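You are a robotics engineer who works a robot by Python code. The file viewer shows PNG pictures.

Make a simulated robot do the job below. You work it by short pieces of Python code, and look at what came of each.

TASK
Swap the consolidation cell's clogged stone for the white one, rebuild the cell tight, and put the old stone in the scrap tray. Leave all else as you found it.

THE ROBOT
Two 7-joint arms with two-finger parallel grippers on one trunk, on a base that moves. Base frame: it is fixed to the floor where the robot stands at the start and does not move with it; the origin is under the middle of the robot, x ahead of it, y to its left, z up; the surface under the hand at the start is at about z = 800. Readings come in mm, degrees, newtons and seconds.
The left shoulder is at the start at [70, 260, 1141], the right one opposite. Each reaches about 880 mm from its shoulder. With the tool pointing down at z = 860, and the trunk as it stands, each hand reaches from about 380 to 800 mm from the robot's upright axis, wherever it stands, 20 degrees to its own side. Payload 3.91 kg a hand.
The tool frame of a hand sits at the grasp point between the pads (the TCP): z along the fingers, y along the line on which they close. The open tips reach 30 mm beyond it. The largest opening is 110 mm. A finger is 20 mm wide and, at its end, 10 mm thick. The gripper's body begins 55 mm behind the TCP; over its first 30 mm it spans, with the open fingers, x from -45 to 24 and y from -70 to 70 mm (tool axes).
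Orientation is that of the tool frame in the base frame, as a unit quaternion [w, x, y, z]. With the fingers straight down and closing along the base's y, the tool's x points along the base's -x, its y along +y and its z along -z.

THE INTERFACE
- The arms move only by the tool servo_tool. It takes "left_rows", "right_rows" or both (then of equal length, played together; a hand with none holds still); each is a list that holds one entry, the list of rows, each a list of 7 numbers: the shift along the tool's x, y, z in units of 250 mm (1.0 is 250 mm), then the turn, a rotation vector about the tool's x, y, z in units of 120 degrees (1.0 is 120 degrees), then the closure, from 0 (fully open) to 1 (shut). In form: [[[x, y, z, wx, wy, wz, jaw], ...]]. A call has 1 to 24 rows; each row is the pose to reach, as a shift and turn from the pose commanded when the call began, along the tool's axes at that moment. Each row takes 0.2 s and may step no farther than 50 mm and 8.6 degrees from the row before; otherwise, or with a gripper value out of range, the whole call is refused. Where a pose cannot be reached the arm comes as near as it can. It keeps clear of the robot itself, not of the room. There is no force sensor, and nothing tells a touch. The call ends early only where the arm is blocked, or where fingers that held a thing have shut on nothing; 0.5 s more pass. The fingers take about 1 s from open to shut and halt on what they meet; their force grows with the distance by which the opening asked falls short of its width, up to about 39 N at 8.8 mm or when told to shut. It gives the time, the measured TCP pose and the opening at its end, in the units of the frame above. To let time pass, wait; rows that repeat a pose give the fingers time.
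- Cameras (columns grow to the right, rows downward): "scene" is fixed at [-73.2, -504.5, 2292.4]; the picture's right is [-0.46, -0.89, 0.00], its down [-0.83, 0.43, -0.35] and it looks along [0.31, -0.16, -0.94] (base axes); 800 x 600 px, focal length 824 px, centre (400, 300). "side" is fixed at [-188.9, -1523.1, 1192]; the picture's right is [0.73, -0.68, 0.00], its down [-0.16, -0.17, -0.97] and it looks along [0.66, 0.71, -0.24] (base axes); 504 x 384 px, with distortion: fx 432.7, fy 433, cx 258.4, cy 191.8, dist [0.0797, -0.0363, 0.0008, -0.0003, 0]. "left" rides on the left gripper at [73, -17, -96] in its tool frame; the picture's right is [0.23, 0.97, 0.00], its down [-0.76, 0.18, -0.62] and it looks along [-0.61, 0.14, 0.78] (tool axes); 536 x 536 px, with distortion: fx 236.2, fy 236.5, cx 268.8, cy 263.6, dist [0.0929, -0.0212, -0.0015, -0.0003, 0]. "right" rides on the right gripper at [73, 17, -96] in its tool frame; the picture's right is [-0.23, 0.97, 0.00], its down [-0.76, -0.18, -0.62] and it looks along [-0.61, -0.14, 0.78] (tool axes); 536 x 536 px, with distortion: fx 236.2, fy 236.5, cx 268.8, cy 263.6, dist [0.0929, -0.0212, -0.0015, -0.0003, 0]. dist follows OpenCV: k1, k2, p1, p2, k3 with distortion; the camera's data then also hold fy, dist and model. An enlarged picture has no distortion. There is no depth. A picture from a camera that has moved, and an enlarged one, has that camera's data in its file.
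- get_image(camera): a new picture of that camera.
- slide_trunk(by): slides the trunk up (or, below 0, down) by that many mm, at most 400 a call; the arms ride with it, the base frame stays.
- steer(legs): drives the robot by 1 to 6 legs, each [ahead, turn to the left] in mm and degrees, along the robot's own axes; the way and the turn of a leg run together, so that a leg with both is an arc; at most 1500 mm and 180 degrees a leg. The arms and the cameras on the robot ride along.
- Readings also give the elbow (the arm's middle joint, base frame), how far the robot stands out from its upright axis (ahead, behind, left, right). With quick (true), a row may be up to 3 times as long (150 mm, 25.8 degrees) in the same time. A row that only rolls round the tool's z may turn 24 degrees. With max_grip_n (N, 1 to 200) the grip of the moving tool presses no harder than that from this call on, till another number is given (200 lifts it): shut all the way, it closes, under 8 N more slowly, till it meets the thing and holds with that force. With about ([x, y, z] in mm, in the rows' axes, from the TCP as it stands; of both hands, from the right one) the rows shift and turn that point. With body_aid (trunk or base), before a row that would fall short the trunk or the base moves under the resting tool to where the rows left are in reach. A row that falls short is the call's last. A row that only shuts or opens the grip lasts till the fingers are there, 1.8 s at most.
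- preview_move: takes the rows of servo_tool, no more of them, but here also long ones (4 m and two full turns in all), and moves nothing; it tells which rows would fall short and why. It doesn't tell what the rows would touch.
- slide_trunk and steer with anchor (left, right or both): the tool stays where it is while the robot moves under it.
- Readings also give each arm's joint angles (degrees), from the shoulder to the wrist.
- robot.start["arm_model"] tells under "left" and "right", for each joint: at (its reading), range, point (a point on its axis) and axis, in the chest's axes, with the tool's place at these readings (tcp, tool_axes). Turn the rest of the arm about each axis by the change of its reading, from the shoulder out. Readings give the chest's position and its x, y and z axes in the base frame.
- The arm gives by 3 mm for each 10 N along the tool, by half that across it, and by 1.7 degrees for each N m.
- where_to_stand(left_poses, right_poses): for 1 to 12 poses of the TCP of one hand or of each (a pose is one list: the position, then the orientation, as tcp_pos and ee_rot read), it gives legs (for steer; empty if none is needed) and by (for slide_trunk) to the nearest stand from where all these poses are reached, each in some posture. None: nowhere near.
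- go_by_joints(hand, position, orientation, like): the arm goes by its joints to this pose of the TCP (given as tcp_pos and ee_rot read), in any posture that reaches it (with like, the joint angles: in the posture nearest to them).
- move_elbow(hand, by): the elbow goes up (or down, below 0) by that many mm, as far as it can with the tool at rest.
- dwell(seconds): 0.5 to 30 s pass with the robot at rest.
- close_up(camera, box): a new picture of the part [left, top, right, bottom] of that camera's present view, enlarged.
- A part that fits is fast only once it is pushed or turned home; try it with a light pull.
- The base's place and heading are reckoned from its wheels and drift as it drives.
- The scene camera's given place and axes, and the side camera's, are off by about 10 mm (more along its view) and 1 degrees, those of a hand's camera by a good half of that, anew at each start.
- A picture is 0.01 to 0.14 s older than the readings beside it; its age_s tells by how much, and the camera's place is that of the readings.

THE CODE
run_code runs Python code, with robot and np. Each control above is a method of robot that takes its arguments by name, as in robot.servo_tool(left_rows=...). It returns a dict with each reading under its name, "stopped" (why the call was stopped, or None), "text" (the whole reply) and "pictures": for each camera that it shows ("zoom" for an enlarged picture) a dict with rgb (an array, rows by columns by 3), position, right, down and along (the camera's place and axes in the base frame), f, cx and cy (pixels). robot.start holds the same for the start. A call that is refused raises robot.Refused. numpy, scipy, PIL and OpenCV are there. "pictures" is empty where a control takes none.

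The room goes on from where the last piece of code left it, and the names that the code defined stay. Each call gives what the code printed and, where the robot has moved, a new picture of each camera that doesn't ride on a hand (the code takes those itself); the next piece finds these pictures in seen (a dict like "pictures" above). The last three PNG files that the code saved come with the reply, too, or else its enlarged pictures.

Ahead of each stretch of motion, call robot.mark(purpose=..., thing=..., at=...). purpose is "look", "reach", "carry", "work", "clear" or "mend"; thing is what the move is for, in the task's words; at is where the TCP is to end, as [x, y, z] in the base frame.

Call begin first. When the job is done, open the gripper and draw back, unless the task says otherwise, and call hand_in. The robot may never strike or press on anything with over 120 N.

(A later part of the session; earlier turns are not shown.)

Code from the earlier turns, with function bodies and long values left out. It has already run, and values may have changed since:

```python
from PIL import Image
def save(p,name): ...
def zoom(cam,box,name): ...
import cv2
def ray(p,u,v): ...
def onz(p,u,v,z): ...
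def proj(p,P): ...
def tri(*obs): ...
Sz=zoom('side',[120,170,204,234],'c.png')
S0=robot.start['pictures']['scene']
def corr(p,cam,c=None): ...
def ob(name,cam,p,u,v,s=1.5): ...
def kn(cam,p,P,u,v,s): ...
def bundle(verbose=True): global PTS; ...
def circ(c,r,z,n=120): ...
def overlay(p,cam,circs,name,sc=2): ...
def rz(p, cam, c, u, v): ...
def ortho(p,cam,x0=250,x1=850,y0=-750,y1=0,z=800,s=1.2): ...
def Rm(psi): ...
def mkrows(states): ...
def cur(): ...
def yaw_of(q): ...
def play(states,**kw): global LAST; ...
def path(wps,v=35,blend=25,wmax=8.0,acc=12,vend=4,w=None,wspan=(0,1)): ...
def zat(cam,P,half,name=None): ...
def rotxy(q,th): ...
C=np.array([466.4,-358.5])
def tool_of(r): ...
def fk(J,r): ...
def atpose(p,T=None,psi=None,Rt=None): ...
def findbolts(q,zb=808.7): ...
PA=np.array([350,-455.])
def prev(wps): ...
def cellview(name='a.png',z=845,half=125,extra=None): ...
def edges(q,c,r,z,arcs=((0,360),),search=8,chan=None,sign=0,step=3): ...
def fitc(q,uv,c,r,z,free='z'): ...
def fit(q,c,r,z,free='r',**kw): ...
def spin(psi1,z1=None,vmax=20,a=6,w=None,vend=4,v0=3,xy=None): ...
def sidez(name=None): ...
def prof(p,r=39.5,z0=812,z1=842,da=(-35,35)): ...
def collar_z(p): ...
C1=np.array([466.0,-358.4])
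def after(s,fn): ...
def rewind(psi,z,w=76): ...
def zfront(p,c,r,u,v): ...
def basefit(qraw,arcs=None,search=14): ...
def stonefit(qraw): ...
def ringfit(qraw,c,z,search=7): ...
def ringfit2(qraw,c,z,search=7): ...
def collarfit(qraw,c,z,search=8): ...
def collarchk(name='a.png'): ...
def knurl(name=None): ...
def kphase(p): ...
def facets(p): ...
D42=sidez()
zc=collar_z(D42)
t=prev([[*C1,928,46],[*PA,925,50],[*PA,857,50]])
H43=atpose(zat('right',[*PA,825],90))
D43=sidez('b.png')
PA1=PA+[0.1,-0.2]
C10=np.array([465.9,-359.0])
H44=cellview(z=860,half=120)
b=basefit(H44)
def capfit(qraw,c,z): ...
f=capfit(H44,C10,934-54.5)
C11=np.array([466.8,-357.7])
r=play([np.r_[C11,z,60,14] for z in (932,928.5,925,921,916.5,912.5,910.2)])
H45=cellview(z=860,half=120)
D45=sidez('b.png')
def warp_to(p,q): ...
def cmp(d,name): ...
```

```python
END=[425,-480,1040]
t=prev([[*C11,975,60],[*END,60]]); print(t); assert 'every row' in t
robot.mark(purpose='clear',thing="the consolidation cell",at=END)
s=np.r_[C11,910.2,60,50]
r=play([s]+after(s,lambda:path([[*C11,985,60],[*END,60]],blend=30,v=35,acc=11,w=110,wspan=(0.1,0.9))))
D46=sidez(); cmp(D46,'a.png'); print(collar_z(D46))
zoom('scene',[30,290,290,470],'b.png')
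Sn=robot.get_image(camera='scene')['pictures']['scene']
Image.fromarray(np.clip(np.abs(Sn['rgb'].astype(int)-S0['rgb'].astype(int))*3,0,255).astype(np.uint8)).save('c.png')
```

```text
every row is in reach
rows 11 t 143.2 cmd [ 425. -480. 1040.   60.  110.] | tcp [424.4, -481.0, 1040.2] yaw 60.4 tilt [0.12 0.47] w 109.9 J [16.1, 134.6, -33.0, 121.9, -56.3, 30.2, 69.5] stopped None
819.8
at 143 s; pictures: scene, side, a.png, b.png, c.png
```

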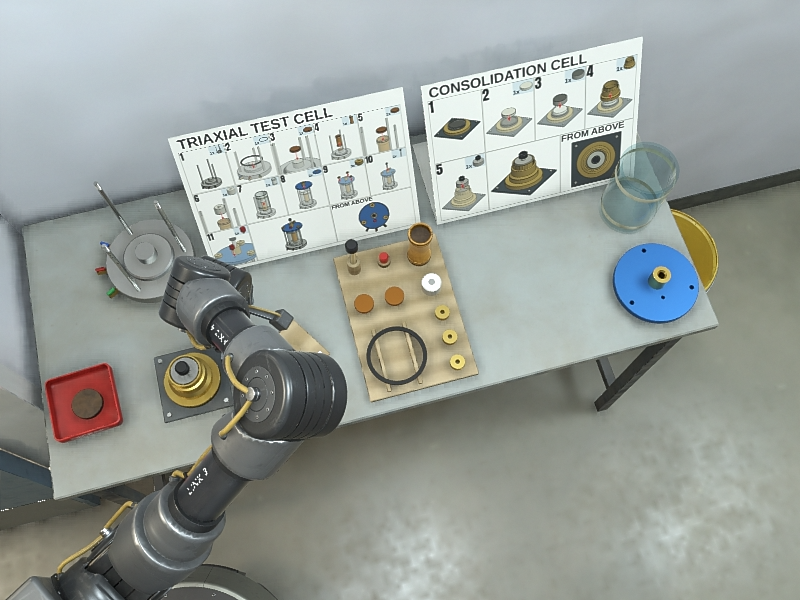

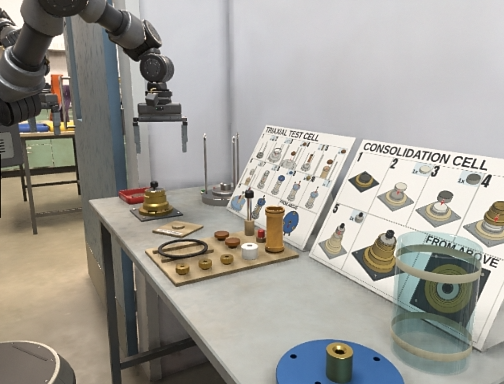

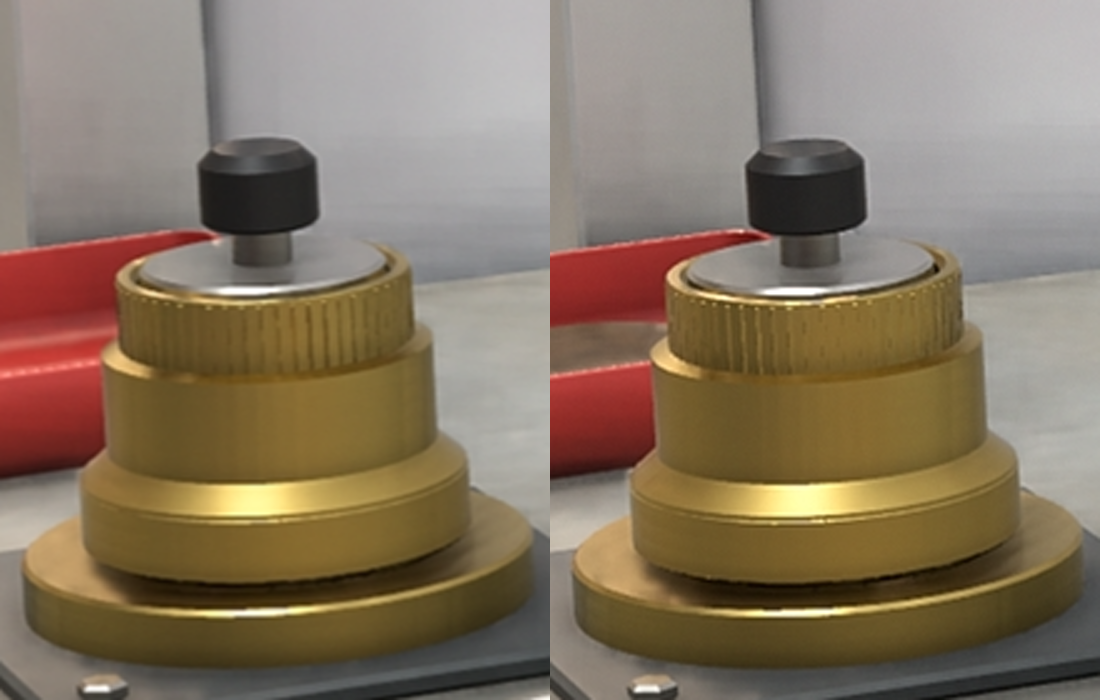

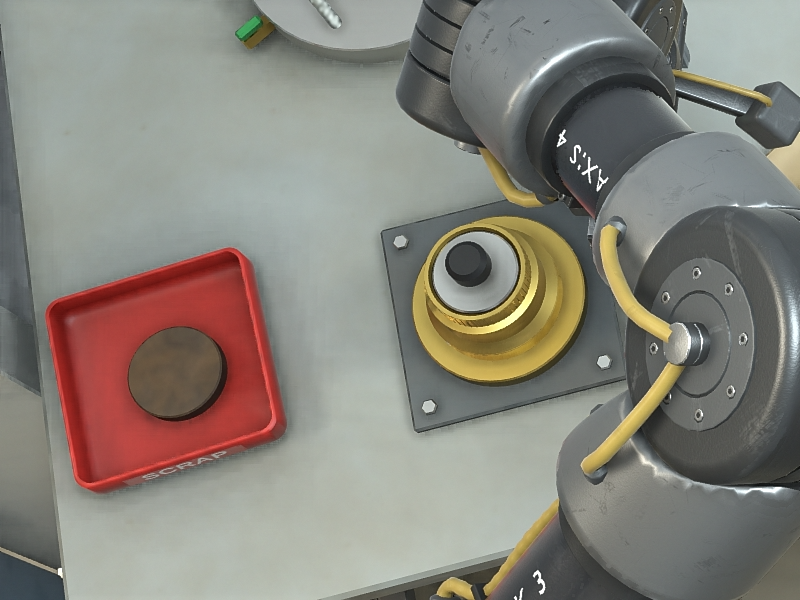

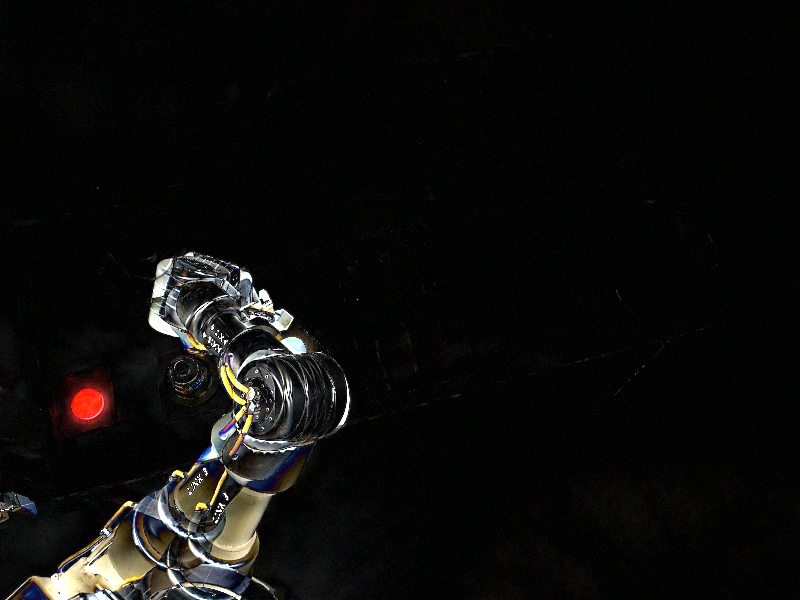

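Request:
hand_in()

```text
Handed in.
```

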